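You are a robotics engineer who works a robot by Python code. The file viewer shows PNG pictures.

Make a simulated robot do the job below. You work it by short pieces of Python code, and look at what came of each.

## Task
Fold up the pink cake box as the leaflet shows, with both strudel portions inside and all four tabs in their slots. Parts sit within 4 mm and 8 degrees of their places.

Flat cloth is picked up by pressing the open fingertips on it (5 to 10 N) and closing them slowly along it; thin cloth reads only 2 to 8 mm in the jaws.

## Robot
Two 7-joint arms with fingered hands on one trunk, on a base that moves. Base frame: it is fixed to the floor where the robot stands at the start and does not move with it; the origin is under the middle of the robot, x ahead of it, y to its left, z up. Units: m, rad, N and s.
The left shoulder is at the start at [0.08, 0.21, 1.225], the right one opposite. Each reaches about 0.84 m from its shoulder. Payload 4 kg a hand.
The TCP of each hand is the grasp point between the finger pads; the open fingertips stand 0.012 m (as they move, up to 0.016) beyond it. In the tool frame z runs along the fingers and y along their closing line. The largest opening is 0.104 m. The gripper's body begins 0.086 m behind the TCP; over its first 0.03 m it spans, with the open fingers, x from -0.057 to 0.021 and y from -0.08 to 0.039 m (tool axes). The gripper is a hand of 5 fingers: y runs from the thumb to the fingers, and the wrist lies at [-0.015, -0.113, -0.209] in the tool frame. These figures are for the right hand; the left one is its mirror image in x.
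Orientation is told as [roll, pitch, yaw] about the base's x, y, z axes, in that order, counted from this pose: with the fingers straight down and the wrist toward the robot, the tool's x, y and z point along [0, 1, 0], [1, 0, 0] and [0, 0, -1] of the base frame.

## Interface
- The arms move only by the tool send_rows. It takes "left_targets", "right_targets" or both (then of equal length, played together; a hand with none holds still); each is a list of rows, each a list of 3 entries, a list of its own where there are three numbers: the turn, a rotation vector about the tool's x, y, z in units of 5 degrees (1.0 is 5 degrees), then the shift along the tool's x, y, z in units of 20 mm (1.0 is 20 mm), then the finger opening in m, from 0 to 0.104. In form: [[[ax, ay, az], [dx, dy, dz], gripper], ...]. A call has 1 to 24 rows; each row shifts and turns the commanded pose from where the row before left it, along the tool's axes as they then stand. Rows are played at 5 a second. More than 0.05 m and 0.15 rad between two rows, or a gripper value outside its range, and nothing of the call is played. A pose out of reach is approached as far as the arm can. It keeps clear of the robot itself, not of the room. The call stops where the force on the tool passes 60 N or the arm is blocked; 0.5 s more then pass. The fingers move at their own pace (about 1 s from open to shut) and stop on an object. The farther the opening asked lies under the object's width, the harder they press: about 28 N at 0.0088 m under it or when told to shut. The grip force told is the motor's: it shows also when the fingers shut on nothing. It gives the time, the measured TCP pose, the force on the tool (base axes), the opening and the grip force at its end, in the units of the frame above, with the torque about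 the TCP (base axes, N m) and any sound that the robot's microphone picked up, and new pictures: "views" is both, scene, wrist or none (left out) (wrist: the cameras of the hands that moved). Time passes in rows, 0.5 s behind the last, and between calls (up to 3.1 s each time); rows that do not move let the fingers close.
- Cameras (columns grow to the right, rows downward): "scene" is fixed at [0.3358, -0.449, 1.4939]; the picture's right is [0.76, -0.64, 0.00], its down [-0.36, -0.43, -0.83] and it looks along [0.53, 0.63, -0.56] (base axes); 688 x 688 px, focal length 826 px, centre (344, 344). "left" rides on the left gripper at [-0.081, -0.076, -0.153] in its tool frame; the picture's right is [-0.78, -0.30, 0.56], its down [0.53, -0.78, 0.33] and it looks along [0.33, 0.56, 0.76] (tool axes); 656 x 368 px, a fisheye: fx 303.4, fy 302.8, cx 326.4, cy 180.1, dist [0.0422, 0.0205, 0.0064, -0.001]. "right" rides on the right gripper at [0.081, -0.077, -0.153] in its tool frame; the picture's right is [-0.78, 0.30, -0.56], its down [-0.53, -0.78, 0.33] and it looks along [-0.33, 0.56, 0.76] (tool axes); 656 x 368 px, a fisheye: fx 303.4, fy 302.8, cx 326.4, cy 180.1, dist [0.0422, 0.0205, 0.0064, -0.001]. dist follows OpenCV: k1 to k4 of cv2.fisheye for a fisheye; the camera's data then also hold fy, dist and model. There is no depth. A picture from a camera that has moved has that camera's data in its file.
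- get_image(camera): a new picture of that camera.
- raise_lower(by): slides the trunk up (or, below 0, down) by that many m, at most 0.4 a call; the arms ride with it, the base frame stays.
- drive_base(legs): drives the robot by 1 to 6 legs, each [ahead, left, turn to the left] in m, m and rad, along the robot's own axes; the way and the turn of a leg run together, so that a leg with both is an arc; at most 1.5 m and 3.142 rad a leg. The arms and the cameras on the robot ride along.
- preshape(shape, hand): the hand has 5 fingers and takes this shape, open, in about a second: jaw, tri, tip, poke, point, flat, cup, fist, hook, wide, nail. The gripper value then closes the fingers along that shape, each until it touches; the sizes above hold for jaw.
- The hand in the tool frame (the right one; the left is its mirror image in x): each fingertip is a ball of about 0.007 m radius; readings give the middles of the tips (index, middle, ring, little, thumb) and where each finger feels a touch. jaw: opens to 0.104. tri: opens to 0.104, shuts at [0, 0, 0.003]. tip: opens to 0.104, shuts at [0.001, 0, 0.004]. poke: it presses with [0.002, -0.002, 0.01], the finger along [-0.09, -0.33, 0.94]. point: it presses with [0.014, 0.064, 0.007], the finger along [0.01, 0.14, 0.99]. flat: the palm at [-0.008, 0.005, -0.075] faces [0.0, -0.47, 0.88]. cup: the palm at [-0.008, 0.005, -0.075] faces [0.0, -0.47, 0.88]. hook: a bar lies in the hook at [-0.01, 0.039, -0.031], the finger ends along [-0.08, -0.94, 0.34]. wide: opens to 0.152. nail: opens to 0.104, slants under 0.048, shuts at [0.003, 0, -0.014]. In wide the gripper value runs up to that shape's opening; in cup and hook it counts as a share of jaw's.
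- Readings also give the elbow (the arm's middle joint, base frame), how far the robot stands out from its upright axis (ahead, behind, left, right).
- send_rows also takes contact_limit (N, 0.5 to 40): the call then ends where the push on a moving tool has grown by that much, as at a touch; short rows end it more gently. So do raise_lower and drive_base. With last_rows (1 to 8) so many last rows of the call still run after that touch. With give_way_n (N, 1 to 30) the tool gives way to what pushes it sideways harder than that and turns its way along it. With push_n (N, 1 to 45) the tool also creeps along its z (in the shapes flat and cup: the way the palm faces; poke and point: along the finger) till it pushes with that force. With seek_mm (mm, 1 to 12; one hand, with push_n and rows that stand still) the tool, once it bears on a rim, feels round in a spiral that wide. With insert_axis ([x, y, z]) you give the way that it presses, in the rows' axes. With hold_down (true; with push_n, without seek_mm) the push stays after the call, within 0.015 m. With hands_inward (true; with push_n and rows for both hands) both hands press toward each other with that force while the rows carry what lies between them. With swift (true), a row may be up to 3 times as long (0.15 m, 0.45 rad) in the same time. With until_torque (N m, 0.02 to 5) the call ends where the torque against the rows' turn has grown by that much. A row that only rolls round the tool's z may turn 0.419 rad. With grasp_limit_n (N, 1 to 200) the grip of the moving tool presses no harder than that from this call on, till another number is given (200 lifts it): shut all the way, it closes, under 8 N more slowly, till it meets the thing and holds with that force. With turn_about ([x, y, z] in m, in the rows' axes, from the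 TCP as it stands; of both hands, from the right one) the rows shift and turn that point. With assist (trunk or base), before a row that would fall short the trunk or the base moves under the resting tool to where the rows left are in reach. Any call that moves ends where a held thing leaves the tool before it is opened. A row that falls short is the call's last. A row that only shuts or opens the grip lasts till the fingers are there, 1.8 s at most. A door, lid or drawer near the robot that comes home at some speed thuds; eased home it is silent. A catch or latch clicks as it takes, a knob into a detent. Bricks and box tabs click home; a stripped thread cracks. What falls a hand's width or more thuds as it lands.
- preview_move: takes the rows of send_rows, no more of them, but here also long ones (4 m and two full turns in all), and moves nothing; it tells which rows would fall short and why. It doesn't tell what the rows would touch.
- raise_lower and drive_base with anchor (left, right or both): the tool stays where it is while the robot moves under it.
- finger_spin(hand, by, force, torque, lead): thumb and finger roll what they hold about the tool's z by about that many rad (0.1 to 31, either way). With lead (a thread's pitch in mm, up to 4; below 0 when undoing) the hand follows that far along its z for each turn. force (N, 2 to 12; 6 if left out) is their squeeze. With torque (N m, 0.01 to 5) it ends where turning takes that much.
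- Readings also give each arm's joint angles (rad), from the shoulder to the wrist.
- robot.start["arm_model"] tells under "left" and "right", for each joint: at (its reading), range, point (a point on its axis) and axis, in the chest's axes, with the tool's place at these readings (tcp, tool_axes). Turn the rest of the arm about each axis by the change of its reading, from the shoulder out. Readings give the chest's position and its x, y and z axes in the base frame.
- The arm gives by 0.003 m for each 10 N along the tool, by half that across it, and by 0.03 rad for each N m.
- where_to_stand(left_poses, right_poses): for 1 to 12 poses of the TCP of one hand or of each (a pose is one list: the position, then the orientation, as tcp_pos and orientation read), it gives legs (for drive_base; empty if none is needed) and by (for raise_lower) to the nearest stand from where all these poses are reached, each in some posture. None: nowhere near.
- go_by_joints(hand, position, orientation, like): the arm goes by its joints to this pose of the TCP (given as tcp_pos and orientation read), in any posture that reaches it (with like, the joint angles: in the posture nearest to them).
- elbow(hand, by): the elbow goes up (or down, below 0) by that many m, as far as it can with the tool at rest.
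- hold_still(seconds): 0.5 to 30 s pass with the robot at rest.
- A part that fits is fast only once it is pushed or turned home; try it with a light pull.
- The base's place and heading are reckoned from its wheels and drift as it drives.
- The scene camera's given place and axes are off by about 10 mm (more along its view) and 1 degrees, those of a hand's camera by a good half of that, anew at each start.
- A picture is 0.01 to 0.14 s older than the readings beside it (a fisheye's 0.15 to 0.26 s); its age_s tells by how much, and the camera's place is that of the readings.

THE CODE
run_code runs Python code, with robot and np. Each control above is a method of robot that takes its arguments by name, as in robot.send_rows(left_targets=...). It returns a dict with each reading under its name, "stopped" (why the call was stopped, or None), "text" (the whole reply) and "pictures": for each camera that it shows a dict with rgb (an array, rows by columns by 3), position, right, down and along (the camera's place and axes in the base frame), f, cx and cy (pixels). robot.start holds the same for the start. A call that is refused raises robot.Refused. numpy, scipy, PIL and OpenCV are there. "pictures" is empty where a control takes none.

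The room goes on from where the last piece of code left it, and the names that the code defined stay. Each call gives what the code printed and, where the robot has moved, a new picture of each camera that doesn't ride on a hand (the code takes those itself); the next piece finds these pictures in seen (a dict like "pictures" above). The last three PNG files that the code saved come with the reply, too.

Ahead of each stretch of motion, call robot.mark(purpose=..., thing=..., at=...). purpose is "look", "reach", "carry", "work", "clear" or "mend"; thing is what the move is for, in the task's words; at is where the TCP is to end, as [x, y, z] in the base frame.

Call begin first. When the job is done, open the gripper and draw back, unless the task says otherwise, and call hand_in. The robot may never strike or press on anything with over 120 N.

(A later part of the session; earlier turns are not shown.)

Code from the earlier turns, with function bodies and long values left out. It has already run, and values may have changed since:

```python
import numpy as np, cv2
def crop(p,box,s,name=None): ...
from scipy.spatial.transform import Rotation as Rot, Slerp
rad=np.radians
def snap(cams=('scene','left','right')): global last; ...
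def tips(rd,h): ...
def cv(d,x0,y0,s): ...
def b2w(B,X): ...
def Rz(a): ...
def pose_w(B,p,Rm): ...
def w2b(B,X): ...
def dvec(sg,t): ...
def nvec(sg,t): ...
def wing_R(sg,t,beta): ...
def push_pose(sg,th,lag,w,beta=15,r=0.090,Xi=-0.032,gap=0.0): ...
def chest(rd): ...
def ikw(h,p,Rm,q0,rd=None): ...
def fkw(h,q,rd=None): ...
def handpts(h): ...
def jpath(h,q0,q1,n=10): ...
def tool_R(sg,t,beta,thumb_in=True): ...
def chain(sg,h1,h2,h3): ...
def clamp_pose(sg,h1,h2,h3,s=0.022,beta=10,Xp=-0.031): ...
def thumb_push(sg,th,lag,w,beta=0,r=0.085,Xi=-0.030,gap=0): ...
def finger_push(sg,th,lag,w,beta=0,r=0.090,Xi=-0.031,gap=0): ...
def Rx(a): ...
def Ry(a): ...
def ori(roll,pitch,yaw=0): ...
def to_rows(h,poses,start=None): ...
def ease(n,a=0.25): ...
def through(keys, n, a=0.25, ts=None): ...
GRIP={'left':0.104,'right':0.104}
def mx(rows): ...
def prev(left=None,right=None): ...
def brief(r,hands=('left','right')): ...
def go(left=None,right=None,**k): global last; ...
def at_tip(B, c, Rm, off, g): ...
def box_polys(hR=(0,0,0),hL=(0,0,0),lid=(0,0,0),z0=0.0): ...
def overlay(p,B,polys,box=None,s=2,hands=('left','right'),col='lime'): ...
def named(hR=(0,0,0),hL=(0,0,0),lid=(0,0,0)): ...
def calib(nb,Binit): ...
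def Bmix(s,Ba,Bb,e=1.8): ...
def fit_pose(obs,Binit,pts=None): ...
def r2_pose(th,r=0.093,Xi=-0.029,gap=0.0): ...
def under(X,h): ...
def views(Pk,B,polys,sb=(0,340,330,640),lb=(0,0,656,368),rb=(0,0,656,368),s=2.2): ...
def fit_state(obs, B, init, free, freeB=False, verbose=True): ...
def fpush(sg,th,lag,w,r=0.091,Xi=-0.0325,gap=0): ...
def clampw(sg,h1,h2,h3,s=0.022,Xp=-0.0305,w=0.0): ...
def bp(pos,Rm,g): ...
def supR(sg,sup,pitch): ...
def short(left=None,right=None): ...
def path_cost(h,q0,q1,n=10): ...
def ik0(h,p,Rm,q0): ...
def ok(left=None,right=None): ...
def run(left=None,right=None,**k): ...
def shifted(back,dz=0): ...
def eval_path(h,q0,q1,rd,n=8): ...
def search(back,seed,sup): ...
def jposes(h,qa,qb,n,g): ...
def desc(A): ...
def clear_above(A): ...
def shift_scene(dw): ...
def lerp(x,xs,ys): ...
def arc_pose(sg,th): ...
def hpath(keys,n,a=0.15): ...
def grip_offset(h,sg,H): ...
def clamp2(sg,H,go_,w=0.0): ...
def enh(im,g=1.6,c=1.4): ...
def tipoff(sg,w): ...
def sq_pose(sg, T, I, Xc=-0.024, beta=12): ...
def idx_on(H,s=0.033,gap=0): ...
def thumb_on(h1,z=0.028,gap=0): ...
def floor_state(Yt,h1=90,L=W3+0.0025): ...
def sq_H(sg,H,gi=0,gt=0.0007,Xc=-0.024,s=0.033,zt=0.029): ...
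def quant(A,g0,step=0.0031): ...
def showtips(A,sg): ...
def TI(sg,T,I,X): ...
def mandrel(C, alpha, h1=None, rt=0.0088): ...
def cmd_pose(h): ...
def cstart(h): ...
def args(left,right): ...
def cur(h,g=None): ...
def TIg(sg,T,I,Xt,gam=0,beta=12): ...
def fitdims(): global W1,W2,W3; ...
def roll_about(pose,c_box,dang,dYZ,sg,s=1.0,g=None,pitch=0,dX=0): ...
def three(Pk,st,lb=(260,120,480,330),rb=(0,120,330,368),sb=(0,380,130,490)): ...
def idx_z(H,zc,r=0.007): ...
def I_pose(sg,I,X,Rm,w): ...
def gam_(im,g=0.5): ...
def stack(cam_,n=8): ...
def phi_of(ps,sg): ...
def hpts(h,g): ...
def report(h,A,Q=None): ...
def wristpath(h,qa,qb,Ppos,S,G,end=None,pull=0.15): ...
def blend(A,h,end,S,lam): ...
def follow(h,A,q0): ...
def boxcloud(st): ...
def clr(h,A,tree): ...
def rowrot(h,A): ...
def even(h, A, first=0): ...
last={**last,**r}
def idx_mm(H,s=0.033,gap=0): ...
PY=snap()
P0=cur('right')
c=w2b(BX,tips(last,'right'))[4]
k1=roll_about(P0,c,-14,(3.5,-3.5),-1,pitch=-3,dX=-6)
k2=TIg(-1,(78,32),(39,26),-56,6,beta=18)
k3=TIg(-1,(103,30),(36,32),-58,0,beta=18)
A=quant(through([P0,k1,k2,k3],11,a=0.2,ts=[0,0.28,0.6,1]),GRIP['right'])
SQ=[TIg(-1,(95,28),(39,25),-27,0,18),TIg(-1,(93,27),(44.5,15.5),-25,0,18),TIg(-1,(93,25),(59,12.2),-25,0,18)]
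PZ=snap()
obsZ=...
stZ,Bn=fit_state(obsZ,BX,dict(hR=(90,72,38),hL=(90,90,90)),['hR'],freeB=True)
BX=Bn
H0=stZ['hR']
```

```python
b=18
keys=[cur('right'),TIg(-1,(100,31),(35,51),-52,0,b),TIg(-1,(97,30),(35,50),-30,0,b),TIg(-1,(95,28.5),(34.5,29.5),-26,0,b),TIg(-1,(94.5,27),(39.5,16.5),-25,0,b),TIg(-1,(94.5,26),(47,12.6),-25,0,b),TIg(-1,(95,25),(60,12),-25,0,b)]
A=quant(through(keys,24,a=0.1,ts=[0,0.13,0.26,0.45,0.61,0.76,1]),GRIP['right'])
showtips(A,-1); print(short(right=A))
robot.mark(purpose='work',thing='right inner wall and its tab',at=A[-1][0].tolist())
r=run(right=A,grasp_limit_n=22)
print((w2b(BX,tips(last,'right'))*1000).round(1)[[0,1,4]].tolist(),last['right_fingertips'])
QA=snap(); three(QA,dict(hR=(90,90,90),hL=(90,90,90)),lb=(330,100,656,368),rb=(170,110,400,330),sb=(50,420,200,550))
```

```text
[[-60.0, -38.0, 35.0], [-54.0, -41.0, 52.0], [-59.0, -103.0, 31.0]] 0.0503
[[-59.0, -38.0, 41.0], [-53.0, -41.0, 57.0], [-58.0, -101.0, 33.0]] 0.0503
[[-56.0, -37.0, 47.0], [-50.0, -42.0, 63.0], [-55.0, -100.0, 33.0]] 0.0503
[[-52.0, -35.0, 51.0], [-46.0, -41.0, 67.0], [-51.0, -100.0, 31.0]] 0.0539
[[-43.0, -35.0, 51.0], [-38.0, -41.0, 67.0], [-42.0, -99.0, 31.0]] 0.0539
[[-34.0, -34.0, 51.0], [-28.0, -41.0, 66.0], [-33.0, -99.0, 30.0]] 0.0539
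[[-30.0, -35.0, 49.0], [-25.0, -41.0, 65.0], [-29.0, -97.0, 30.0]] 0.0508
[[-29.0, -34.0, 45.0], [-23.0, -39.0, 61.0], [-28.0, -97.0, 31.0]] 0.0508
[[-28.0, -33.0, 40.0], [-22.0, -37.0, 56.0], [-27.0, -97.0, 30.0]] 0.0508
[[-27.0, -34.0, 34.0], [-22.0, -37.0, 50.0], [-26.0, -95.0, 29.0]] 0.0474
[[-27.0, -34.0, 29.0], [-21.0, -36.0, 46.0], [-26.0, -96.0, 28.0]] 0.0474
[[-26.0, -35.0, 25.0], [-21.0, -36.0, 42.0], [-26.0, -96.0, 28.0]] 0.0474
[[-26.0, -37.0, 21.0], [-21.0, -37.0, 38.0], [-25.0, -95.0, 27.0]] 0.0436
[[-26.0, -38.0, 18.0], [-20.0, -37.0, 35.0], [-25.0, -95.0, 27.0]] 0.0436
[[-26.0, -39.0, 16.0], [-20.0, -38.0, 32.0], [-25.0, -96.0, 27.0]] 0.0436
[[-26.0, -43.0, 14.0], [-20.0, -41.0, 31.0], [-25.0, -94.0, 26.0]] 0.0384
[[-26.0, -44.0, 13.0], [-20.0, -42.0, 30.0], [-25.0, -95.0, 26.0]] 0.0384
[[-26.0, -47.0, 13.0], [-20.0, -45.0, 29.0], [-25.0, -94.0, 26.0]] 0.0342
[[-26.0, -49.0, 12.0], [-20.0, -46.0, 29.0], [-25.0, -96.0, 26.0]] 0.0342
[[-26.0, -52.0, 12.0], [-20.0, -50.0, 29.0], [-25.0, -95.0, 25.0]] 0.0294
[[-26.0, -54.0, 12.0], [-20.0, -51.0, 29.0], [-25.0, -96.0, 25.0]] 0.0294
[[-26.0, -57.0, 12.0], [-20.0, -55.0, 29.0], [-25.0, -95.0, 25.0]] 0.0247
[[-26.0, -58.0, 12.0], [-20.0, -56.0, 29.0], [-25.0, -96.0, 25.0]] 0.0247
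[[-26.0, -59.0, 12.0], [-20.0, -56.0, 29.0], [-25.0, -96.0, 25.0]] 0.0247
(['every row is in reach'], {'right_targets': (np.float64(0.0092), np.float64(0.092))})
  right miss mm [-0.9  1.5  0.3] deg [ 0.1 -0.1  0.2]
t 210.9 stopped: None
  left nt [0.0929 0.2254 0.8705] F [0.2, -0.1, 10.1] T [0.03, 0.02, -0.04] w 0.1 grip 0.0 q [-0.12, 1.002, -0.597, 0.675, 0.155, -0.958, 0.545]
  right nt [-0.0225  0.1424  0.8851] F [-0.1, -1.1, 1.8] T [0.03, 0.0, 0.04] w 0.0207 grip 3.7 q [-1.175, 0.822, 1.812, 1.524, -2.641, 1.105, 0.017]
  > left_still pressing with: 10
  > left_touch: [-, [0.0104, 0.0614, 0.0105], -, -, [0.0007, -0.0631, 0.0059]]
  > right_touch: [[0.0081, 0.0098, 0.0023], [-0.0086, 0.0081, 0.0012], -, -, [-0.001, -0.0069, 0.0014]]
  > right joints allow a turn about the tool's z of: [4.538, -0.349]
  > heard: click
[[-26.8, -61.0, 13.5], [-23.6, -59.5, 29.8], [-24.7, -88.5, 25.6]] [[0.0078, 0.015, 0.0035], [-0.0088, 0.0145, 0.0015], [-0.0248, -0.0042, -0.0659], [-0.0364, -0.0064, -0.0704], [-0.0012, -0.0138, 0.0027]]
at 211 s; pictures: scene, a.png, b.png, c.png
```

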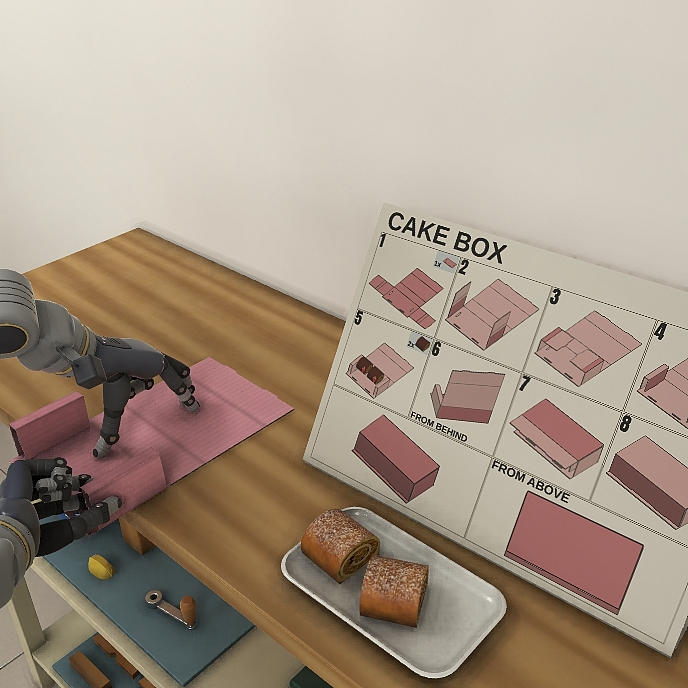

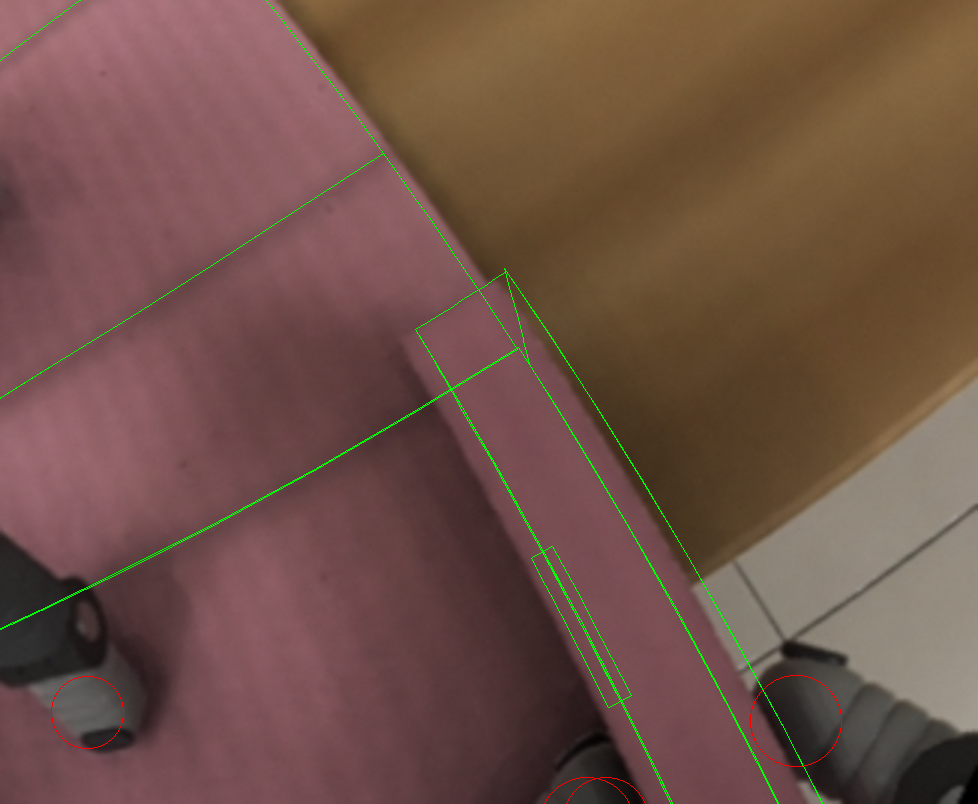

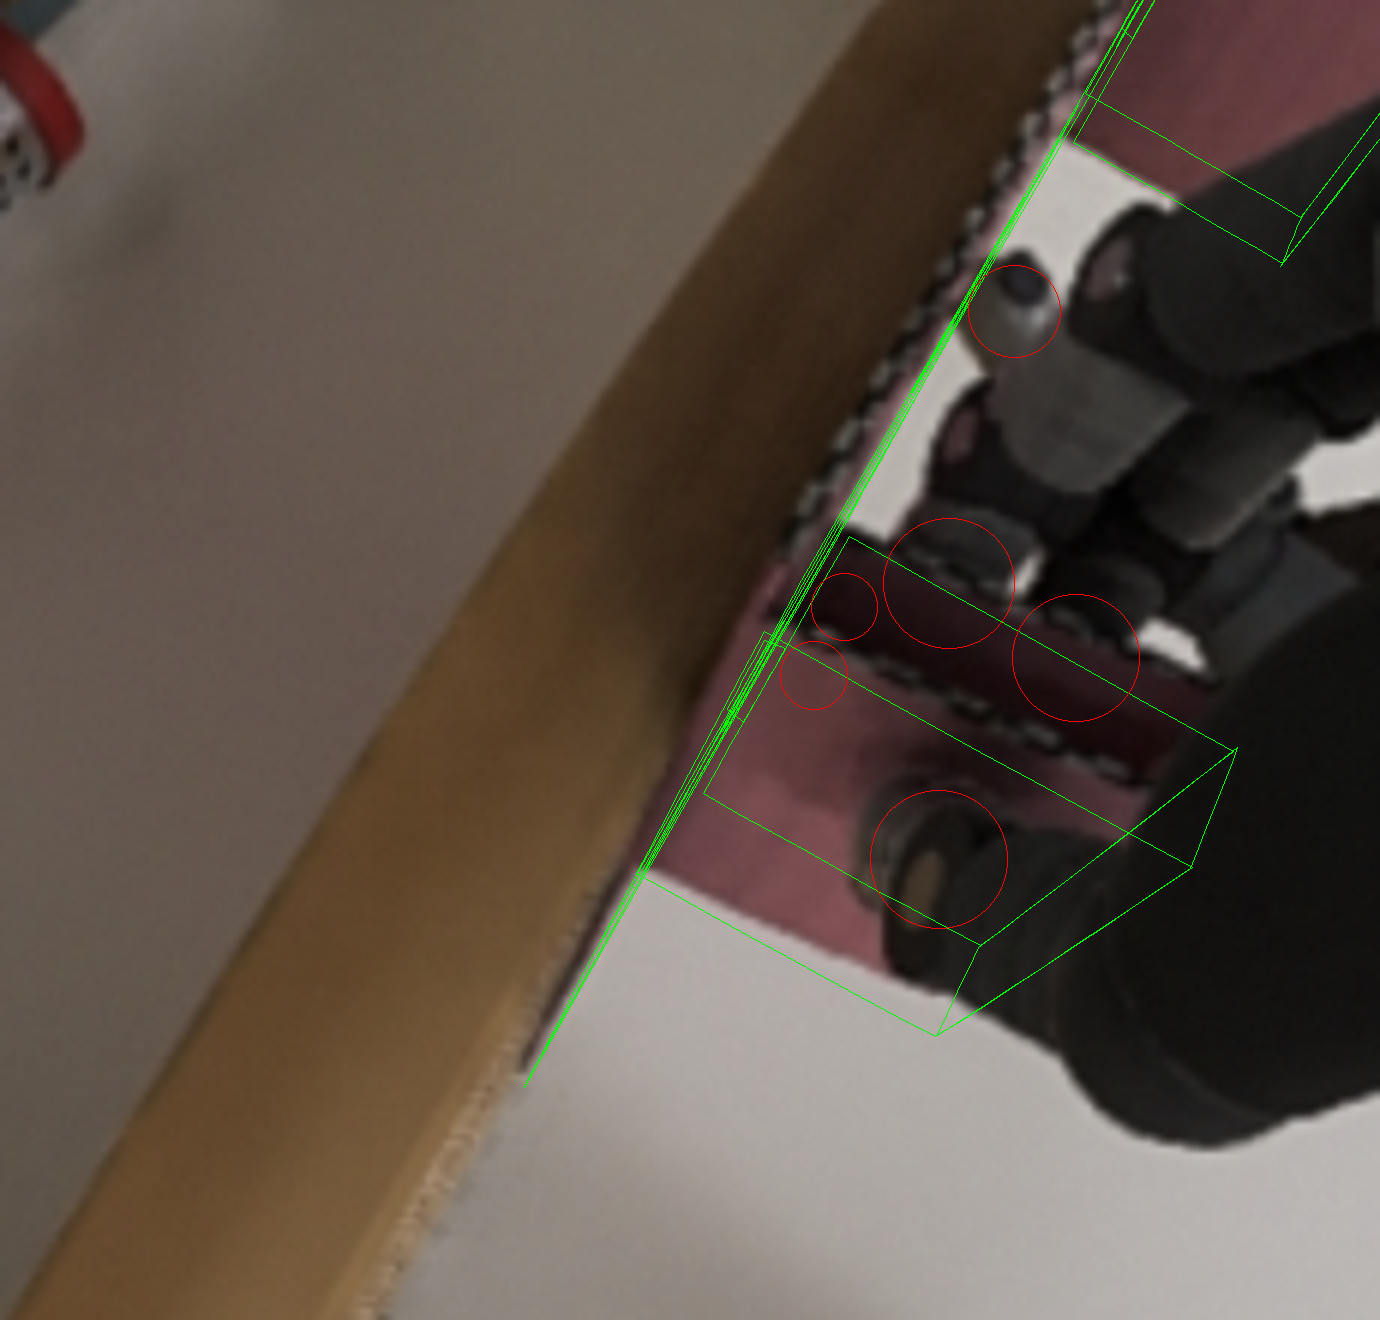

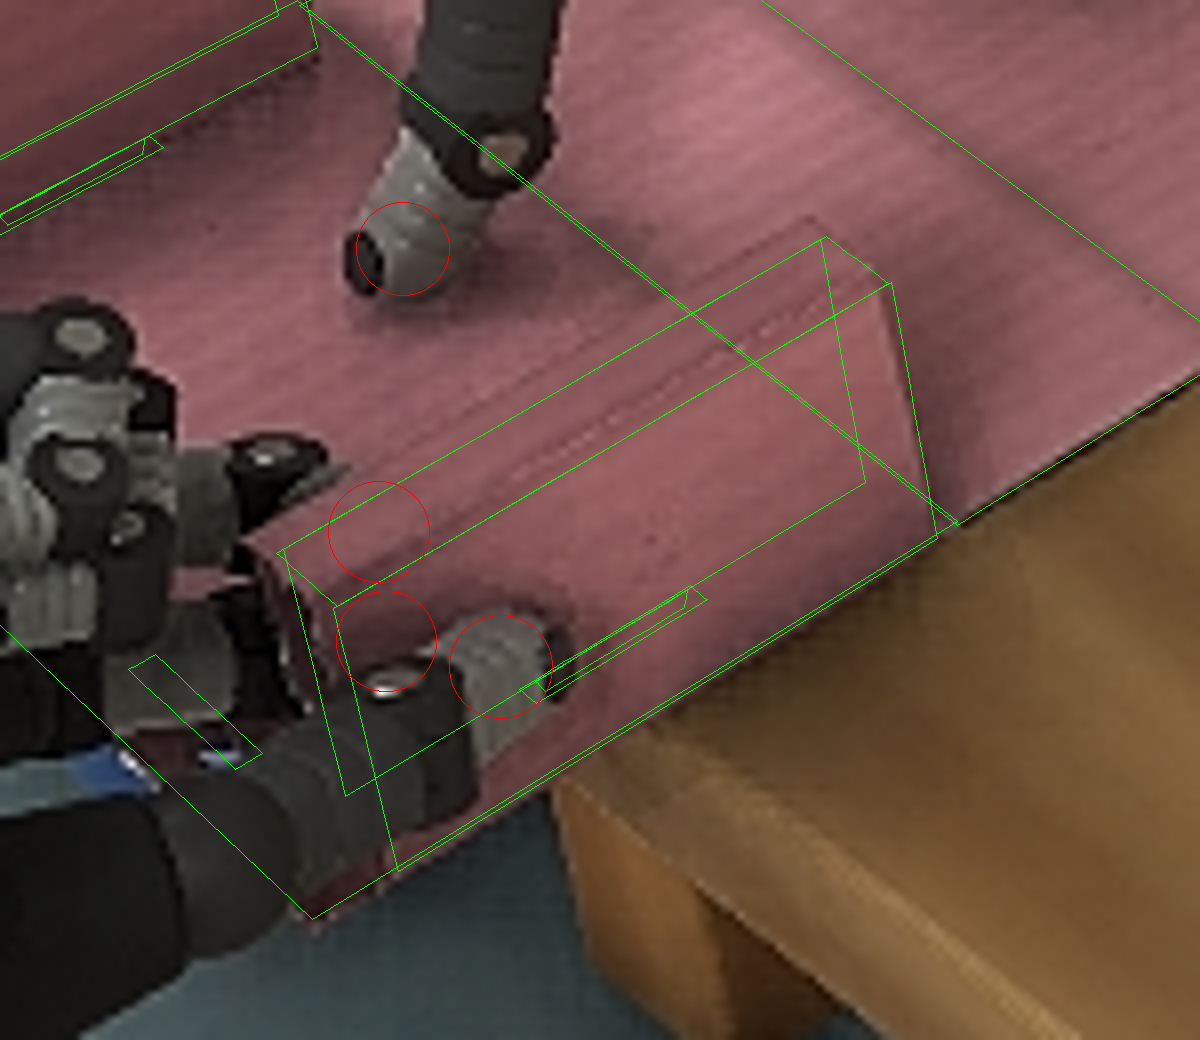

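```python
def M_pose(sg,M,X,Rm,w):
    i,m,t=tipoff(sg,w); m=m-[0,0.0006,0]; return (b2w(BX,[X/1000,sg*M[0]/1000,M[1]/1000])-Rm@m,Rm,w)
P0=cur('right'); print(phi_of(P0,-1))
Rb=Rz(BX[3])@tool_R(-1,rad(265),18)
sl=Slerp([0,1],Rot.from_matrix([P0[1],Rb]))
A=[M_pose(-1,(58,30.5),-22,sl(0.2).as_matrix(),0.030),M_pose(-1,(59,31.5),-22,sl(0.55).as_matrix(),0.034),M_pose(-1,(60.5,32.5),-22,sl(0.9).as_matrix(),0.038),M_pose(-1,(62,33),-22,Rb,0.038),M_pose(-1,(62.3,33),-22,Rb,0.038)]
showtips(A,-1)
robot.mark(purpose='work',thing='right side wall of the cake box',at=A[-1][0].tolist())
r=run(right=A)
print((w2b(BX,tips(last,'right'))*1000).round(1)[[0,1,4]].tolist(),last['right_fingertips'])
QB=snap(); three(QB,dict(hR=(90,90,90),hL=(90,90,90)),lb=(330,100,656,368),rb=(170,110,400,330),sb=(50,420,200,550))
```

```text
96.81825411430542
[[-27.0, -59.0, 14.0], [-22.0, -57.0, 30.0], [-27.0, -102.0, 26.0]] 0.03
[[-27.0, -59.0, 15.0], [-22.0, -58.0, 31.0], [-27.0, -107.0, 24.0]] 0.034
[[-27.0, -59.0, 16.0], [-22.0, -60.0, 33.0], [-27.0, -112.0, 21.0]] 0.038
[[-27.0, -61.0, 16.0], [-22.0, -61.0, 33.0], [-27.0, -113.0, 20.0]] 0.038
[[-27.0, -61.0, 16.0], [-22.0, -62.0, 33.0], [-27.0, -113.0, 20.0]] 0.038
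  right miss mm [ 1.7 -0.3  0.5] deg [-0.1  0.1  0. ]
t 212.4 stopped: None
  left nt [0.0934 0.2255 0.8704] F [0.9, 0.8, 9.6] T [0.02, 0.16, -0.08] w 0.1018 grip 0.1 q [-0.119, 1.004, -0.597, 0.677, 0.159, -0.962, 0.538]
  right nt [-0.0222  0.1298  0.8852] F [-0.7, 0.0, 0.7] T [0.04, 0.0, 0.02] w 0.0376 grip 0.0 q [-1.093, 0.81, 1.864, 1.477, -2.491, 1.23, 0.035]
  > left_still pressing with: 10
  > left_touch: [-, [0.0109, 0.0624, 0.0107], -, -, [0.0001, -0.0643, 0.0044]]
  > right joints allow a turn about the tool's z of: [4.189, -0.698]
  > heard: click
[[-25.9, -60.4, 17.4], [-20.3, -62.2, 33.8], [-23.4, -114.8, 21.2]] [[0.0079, 0.0264, 0.0037], [-0.0095, 0.026, 0.0039], [-0.026, -0.0058, -0.0569], [-0.0357, -0.0071, -0.0639], [-0.0009, -0.0275, 0.0035]]
at 212 s; pictures: scene, a.png, b.png, c.png
```

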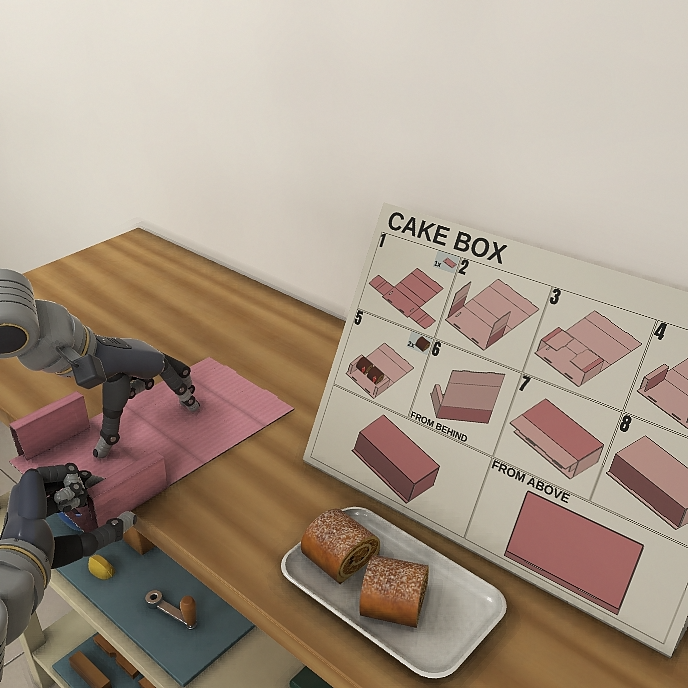

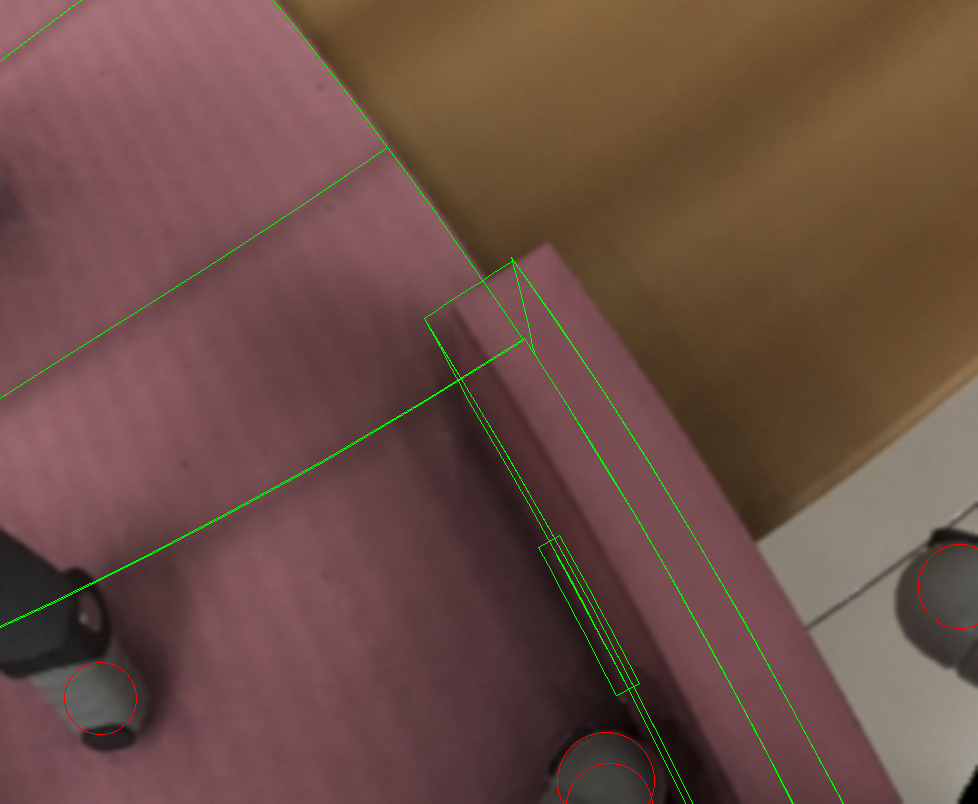

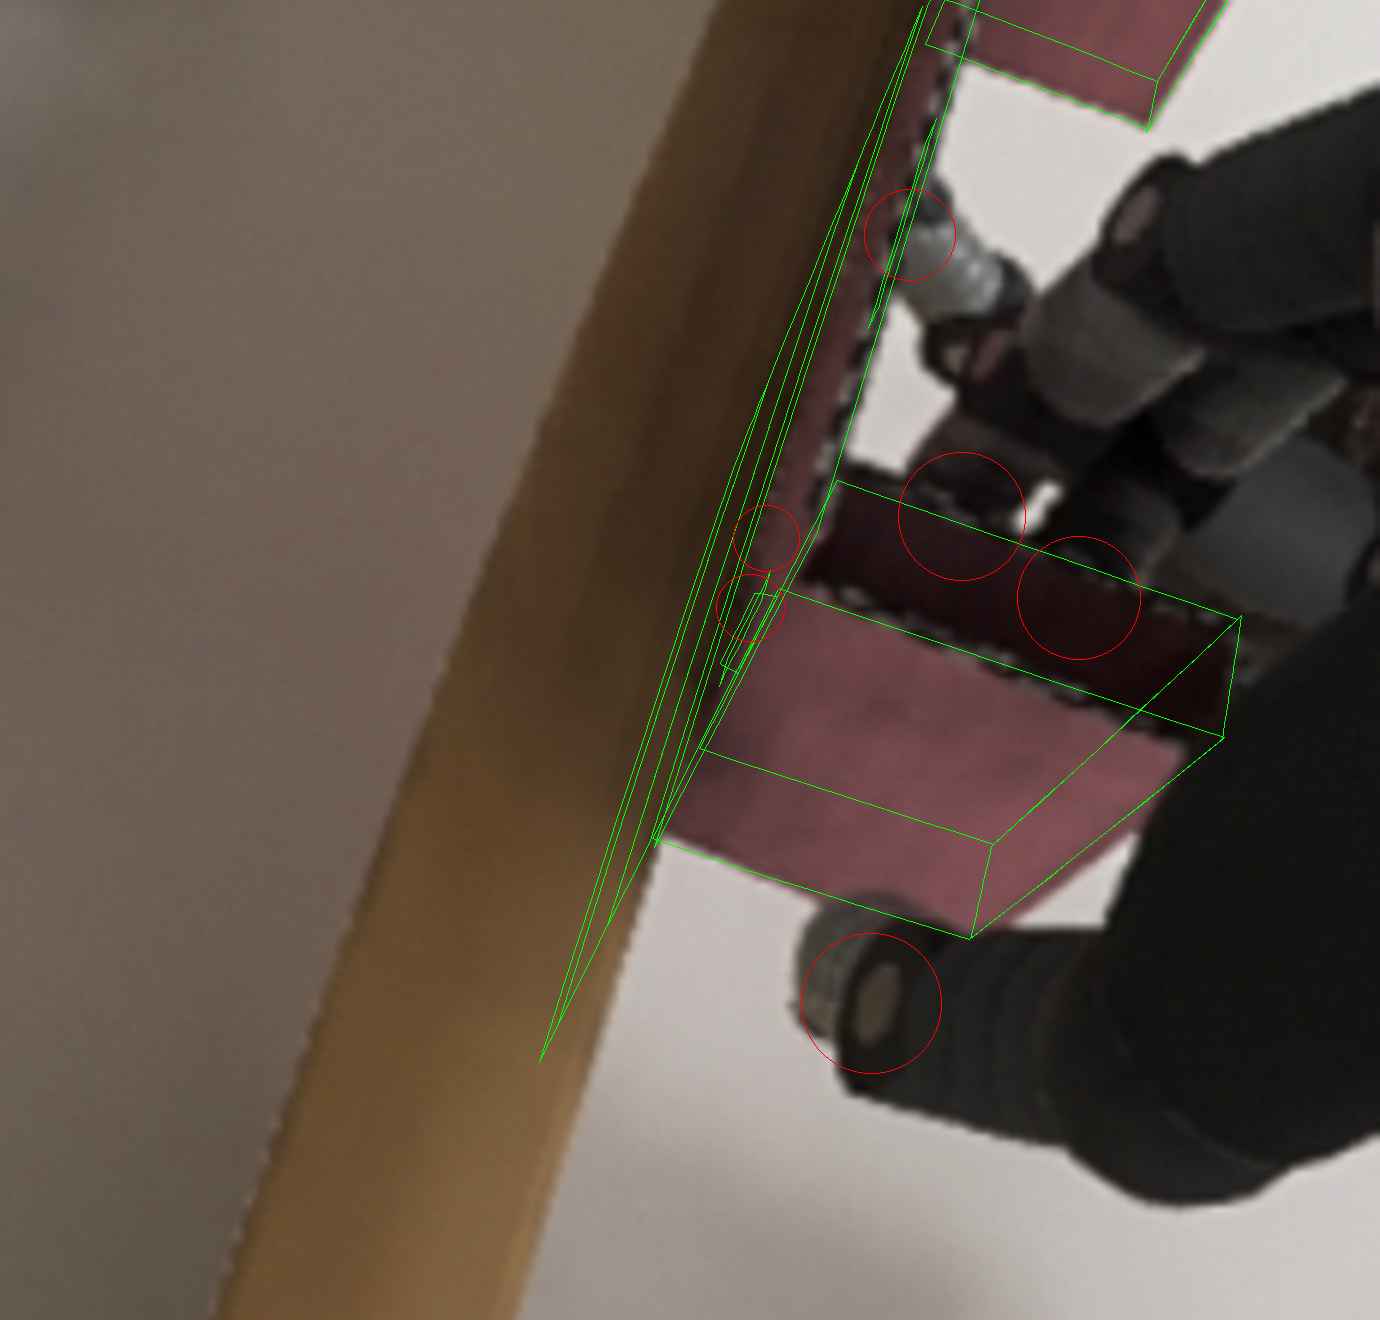

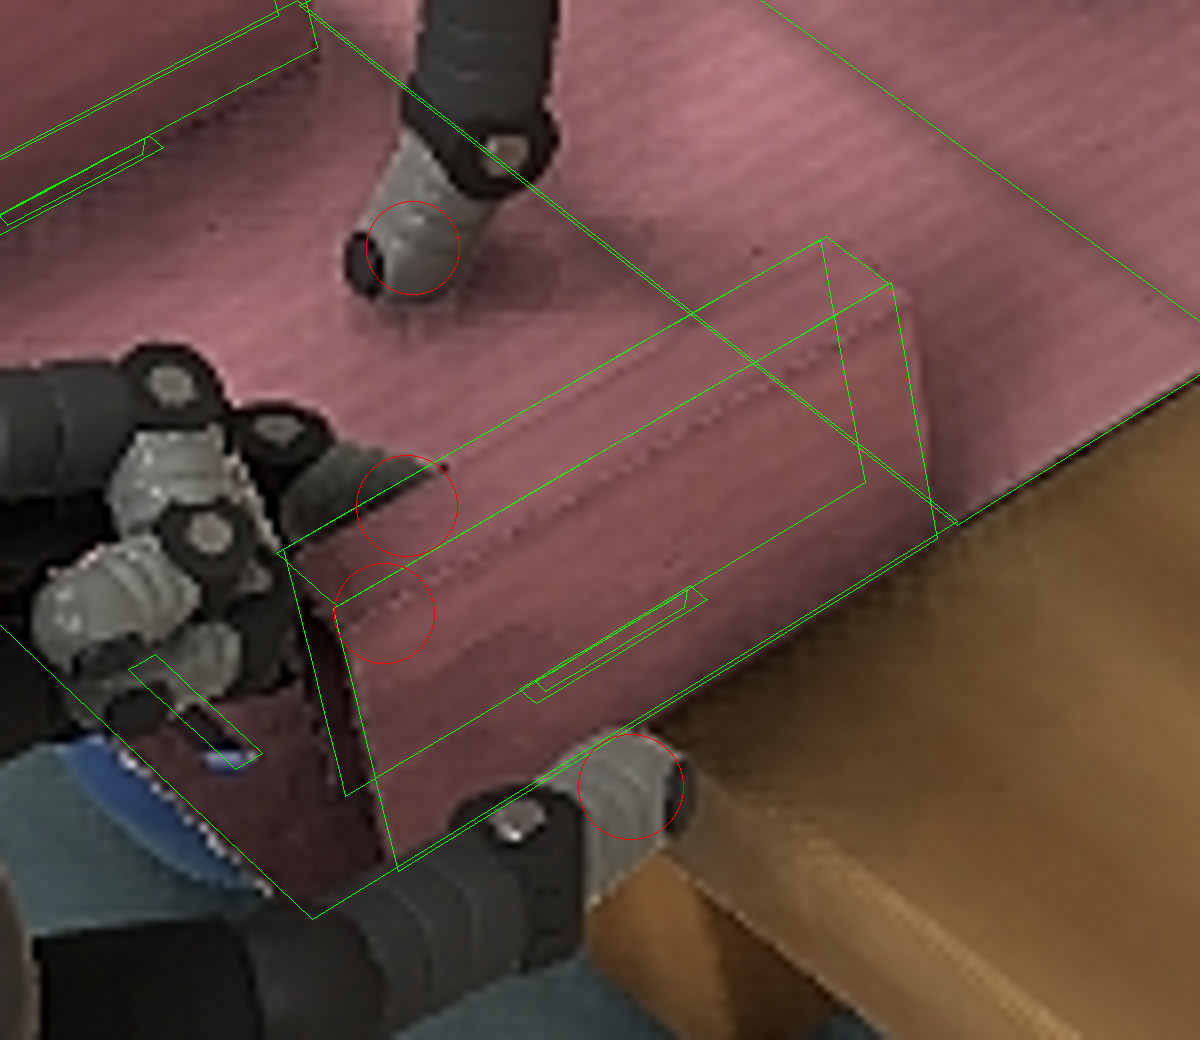

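```python
SR=stack('right'); SL=stack('left'); SS=stack('scene')
gam_(crop(SR,(265,170,395,280),10),0.5).save('a.png')
gam_(crop(SL,(450,165,640,368),6),0.55).save('b.png')
gam_(crop(SS,(70,440,180,540),11),0.7).save('c.png')
```

```text
at 212 s; pictures: a.png, b.png, c.png
```

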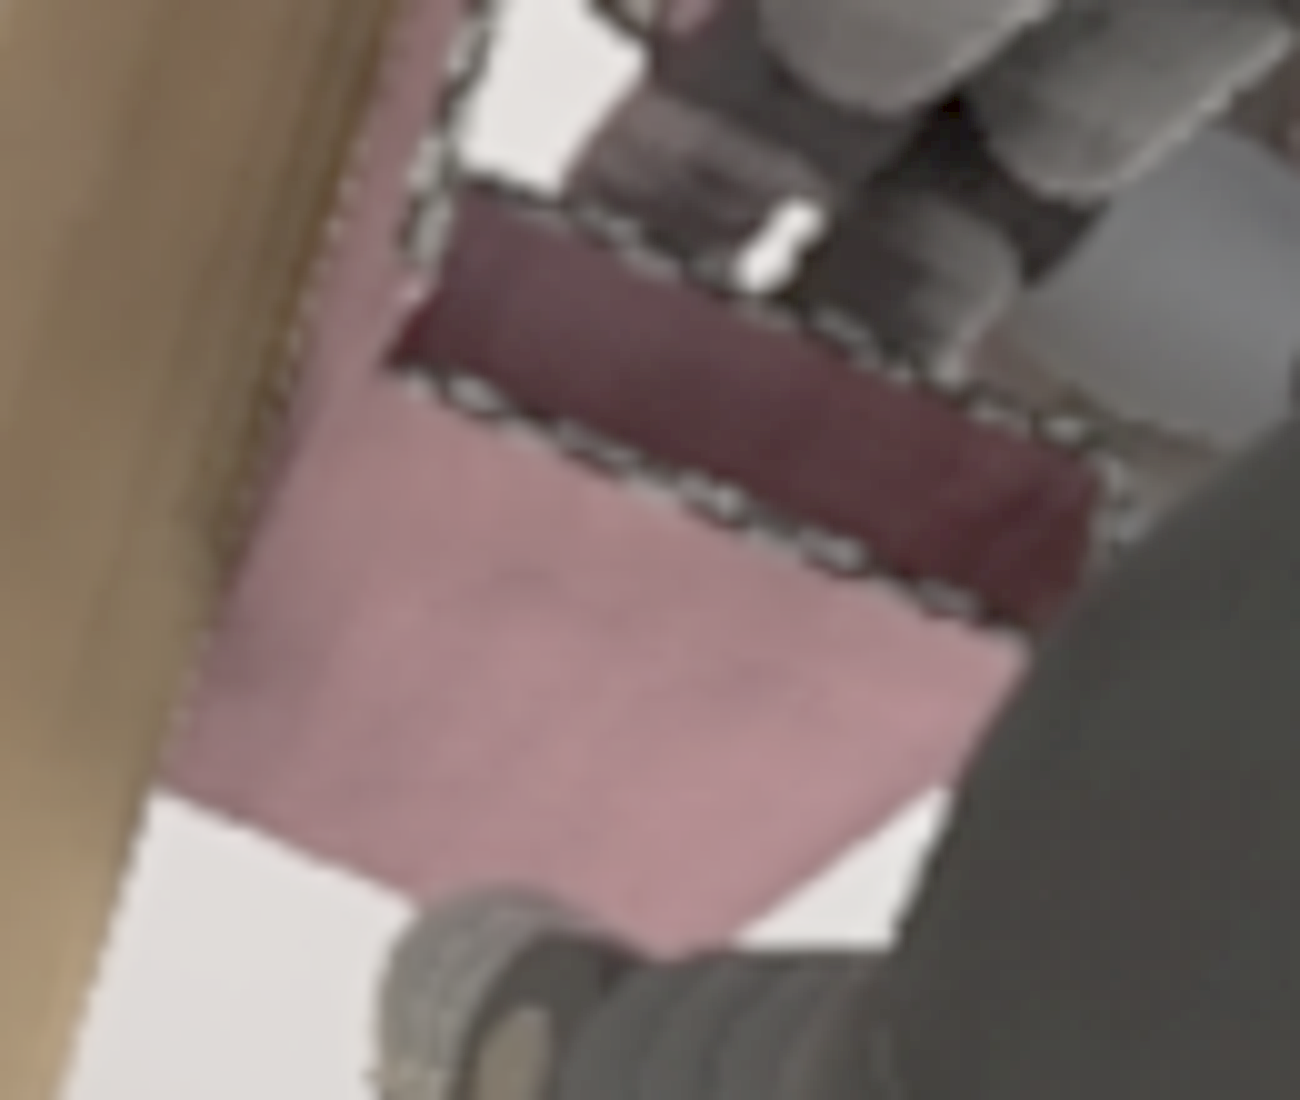

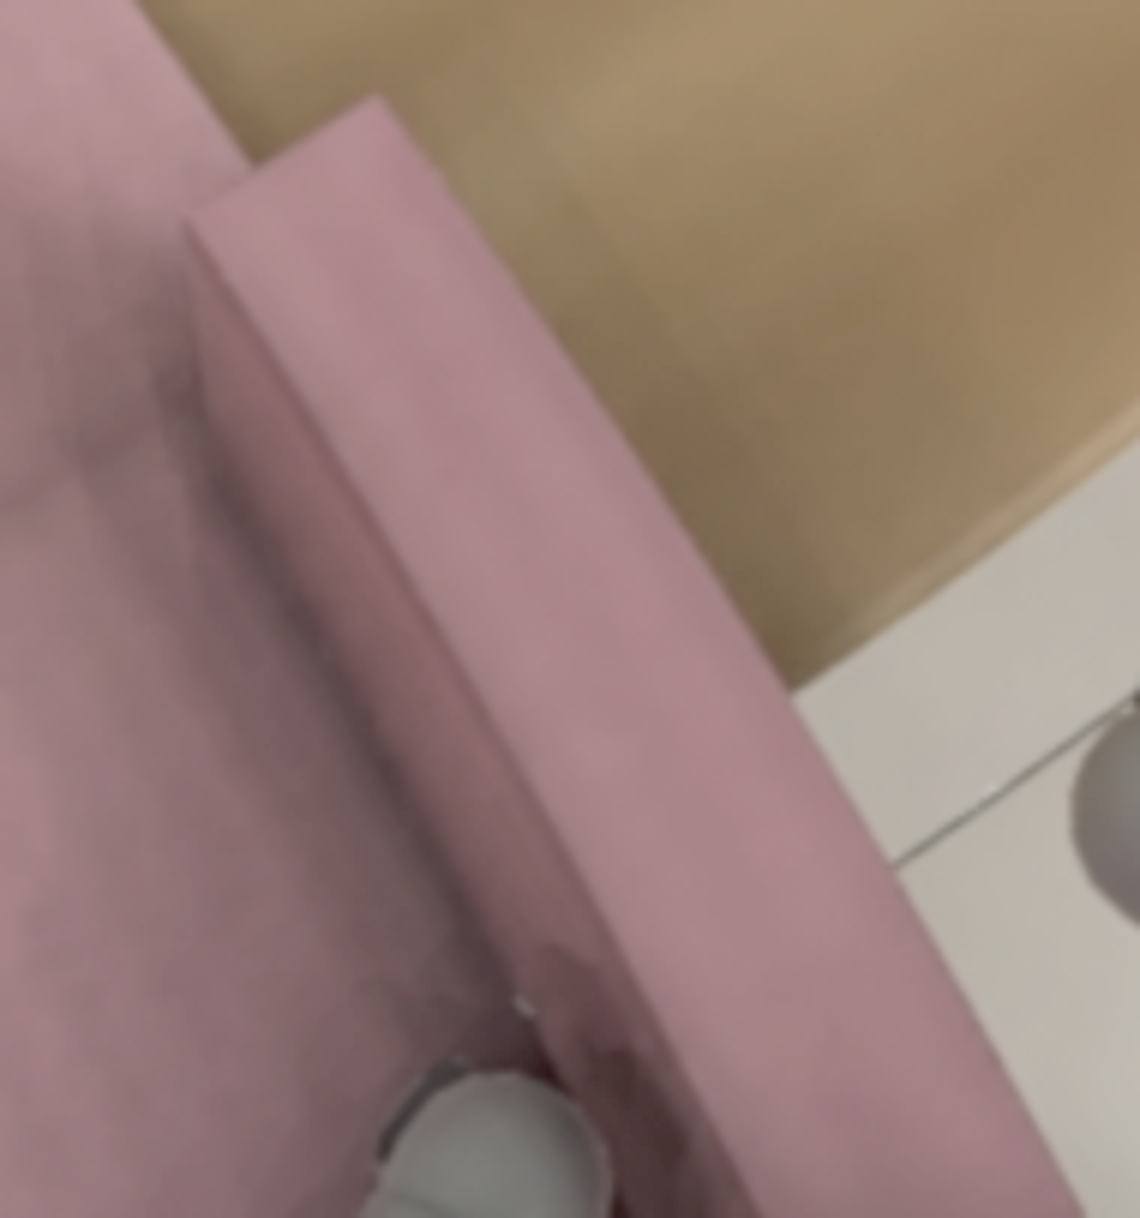

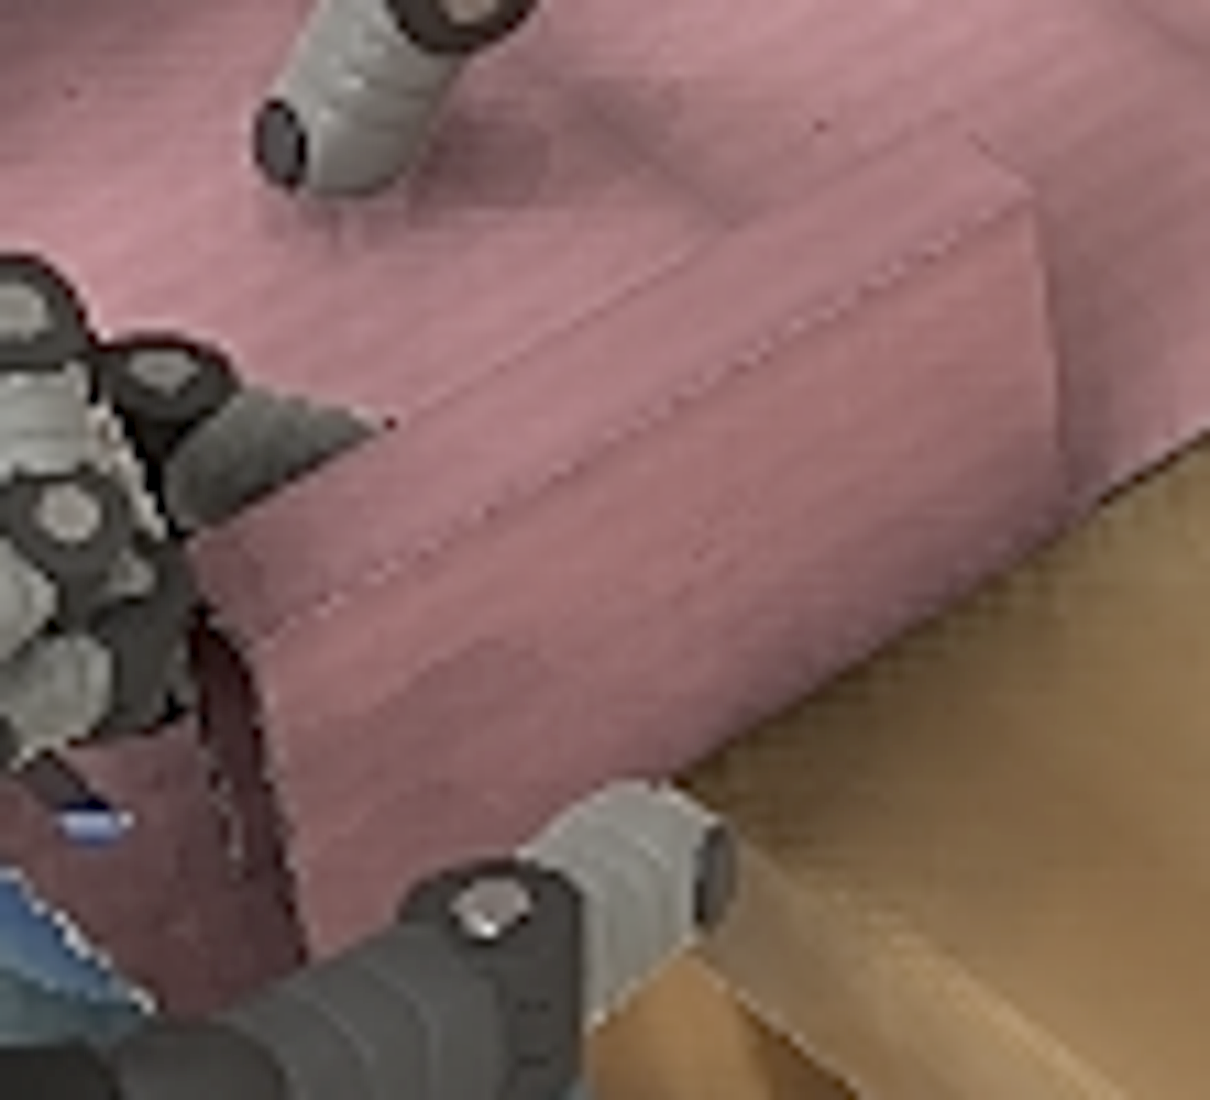

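```python
P0=cur('right'); ft=np.array(last['right_fingertips'])
def T_pose(sg,T,X,Rm,w,off): return (b2w(BX,[X/1000,sg*T[0]/1000,T[1]/1000])-Rm@off,Rm,w)
Rb=Rz(BX[3])@tool_R(-1,rad(268),18)
A=through([P0,T_pose(-1,(98,29),-23,Rb,0.038,ft[4]),T_pose(-1,(91.8,30),-23,Rb,0.038,ft[4])],7,a=0.25,ts=[0,0.55,1])
robot.mark(purpose='mend',thing='right side wall of the cake box',at=A[-1][0].tolist())
r=run(right=A+[A[-1]]*3)
print((w2b(BX,tips(last,'right'))*1000).round(1)[[0,1,4]].tolist())
QC=snap(); three(QC,dict(hR=(90,90,90),hL=(90,90,90)),lb=(330,100,656,368),rb=(170,110,400,330),sb=(50,420,200,550))
```

```text
right miss mm [-0.6 -1.2  1. ] deg [-0.1  0.2 -0.2]
t 214.9 stopped: None
  left nt [0.0934 0.2253 0.8703] F [-0.1, 0.6, 10.5] T [0.04, 0.08, -0.13] w 0.1015 grip 0.1 q [-0.12, 1.002, -0.597, 0.675, 0.159, -0.96, 0.538]
  right nt [-0.0218  0.1518  0.8936] F [1.2, -2.5, -0.9] T [0.03, -0.01, 0.02] w 0.0381 grip 0.1 q [-1.154, 0.85, 1.852, 1.499, -2.553, 1.154, 0.037]
  > left_mean force: [0.67, 1.06, 9.81]
  > left_still pressing with: 10
  > left_touch: [-, [0.011, 0.0627, 0.011], -, -, [-0.0007, -0.0644, 0.004]]
  > right_mean force: [0.2, -2.15, -0.7]
  > right_touch: [-, -, -, -, [0.0, -0.0214, 0.0021]]
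  > right joints allow a turn about the tool's z of: [4.189, -0.524]
  > heard: click
[[-26.2, -38.8, 24.4], [-20.5, -39.8, 40.9], [-24.0, -93.9, 30.5]]
at 215 s; pictures: scene, a.png, b.png, c.png
```

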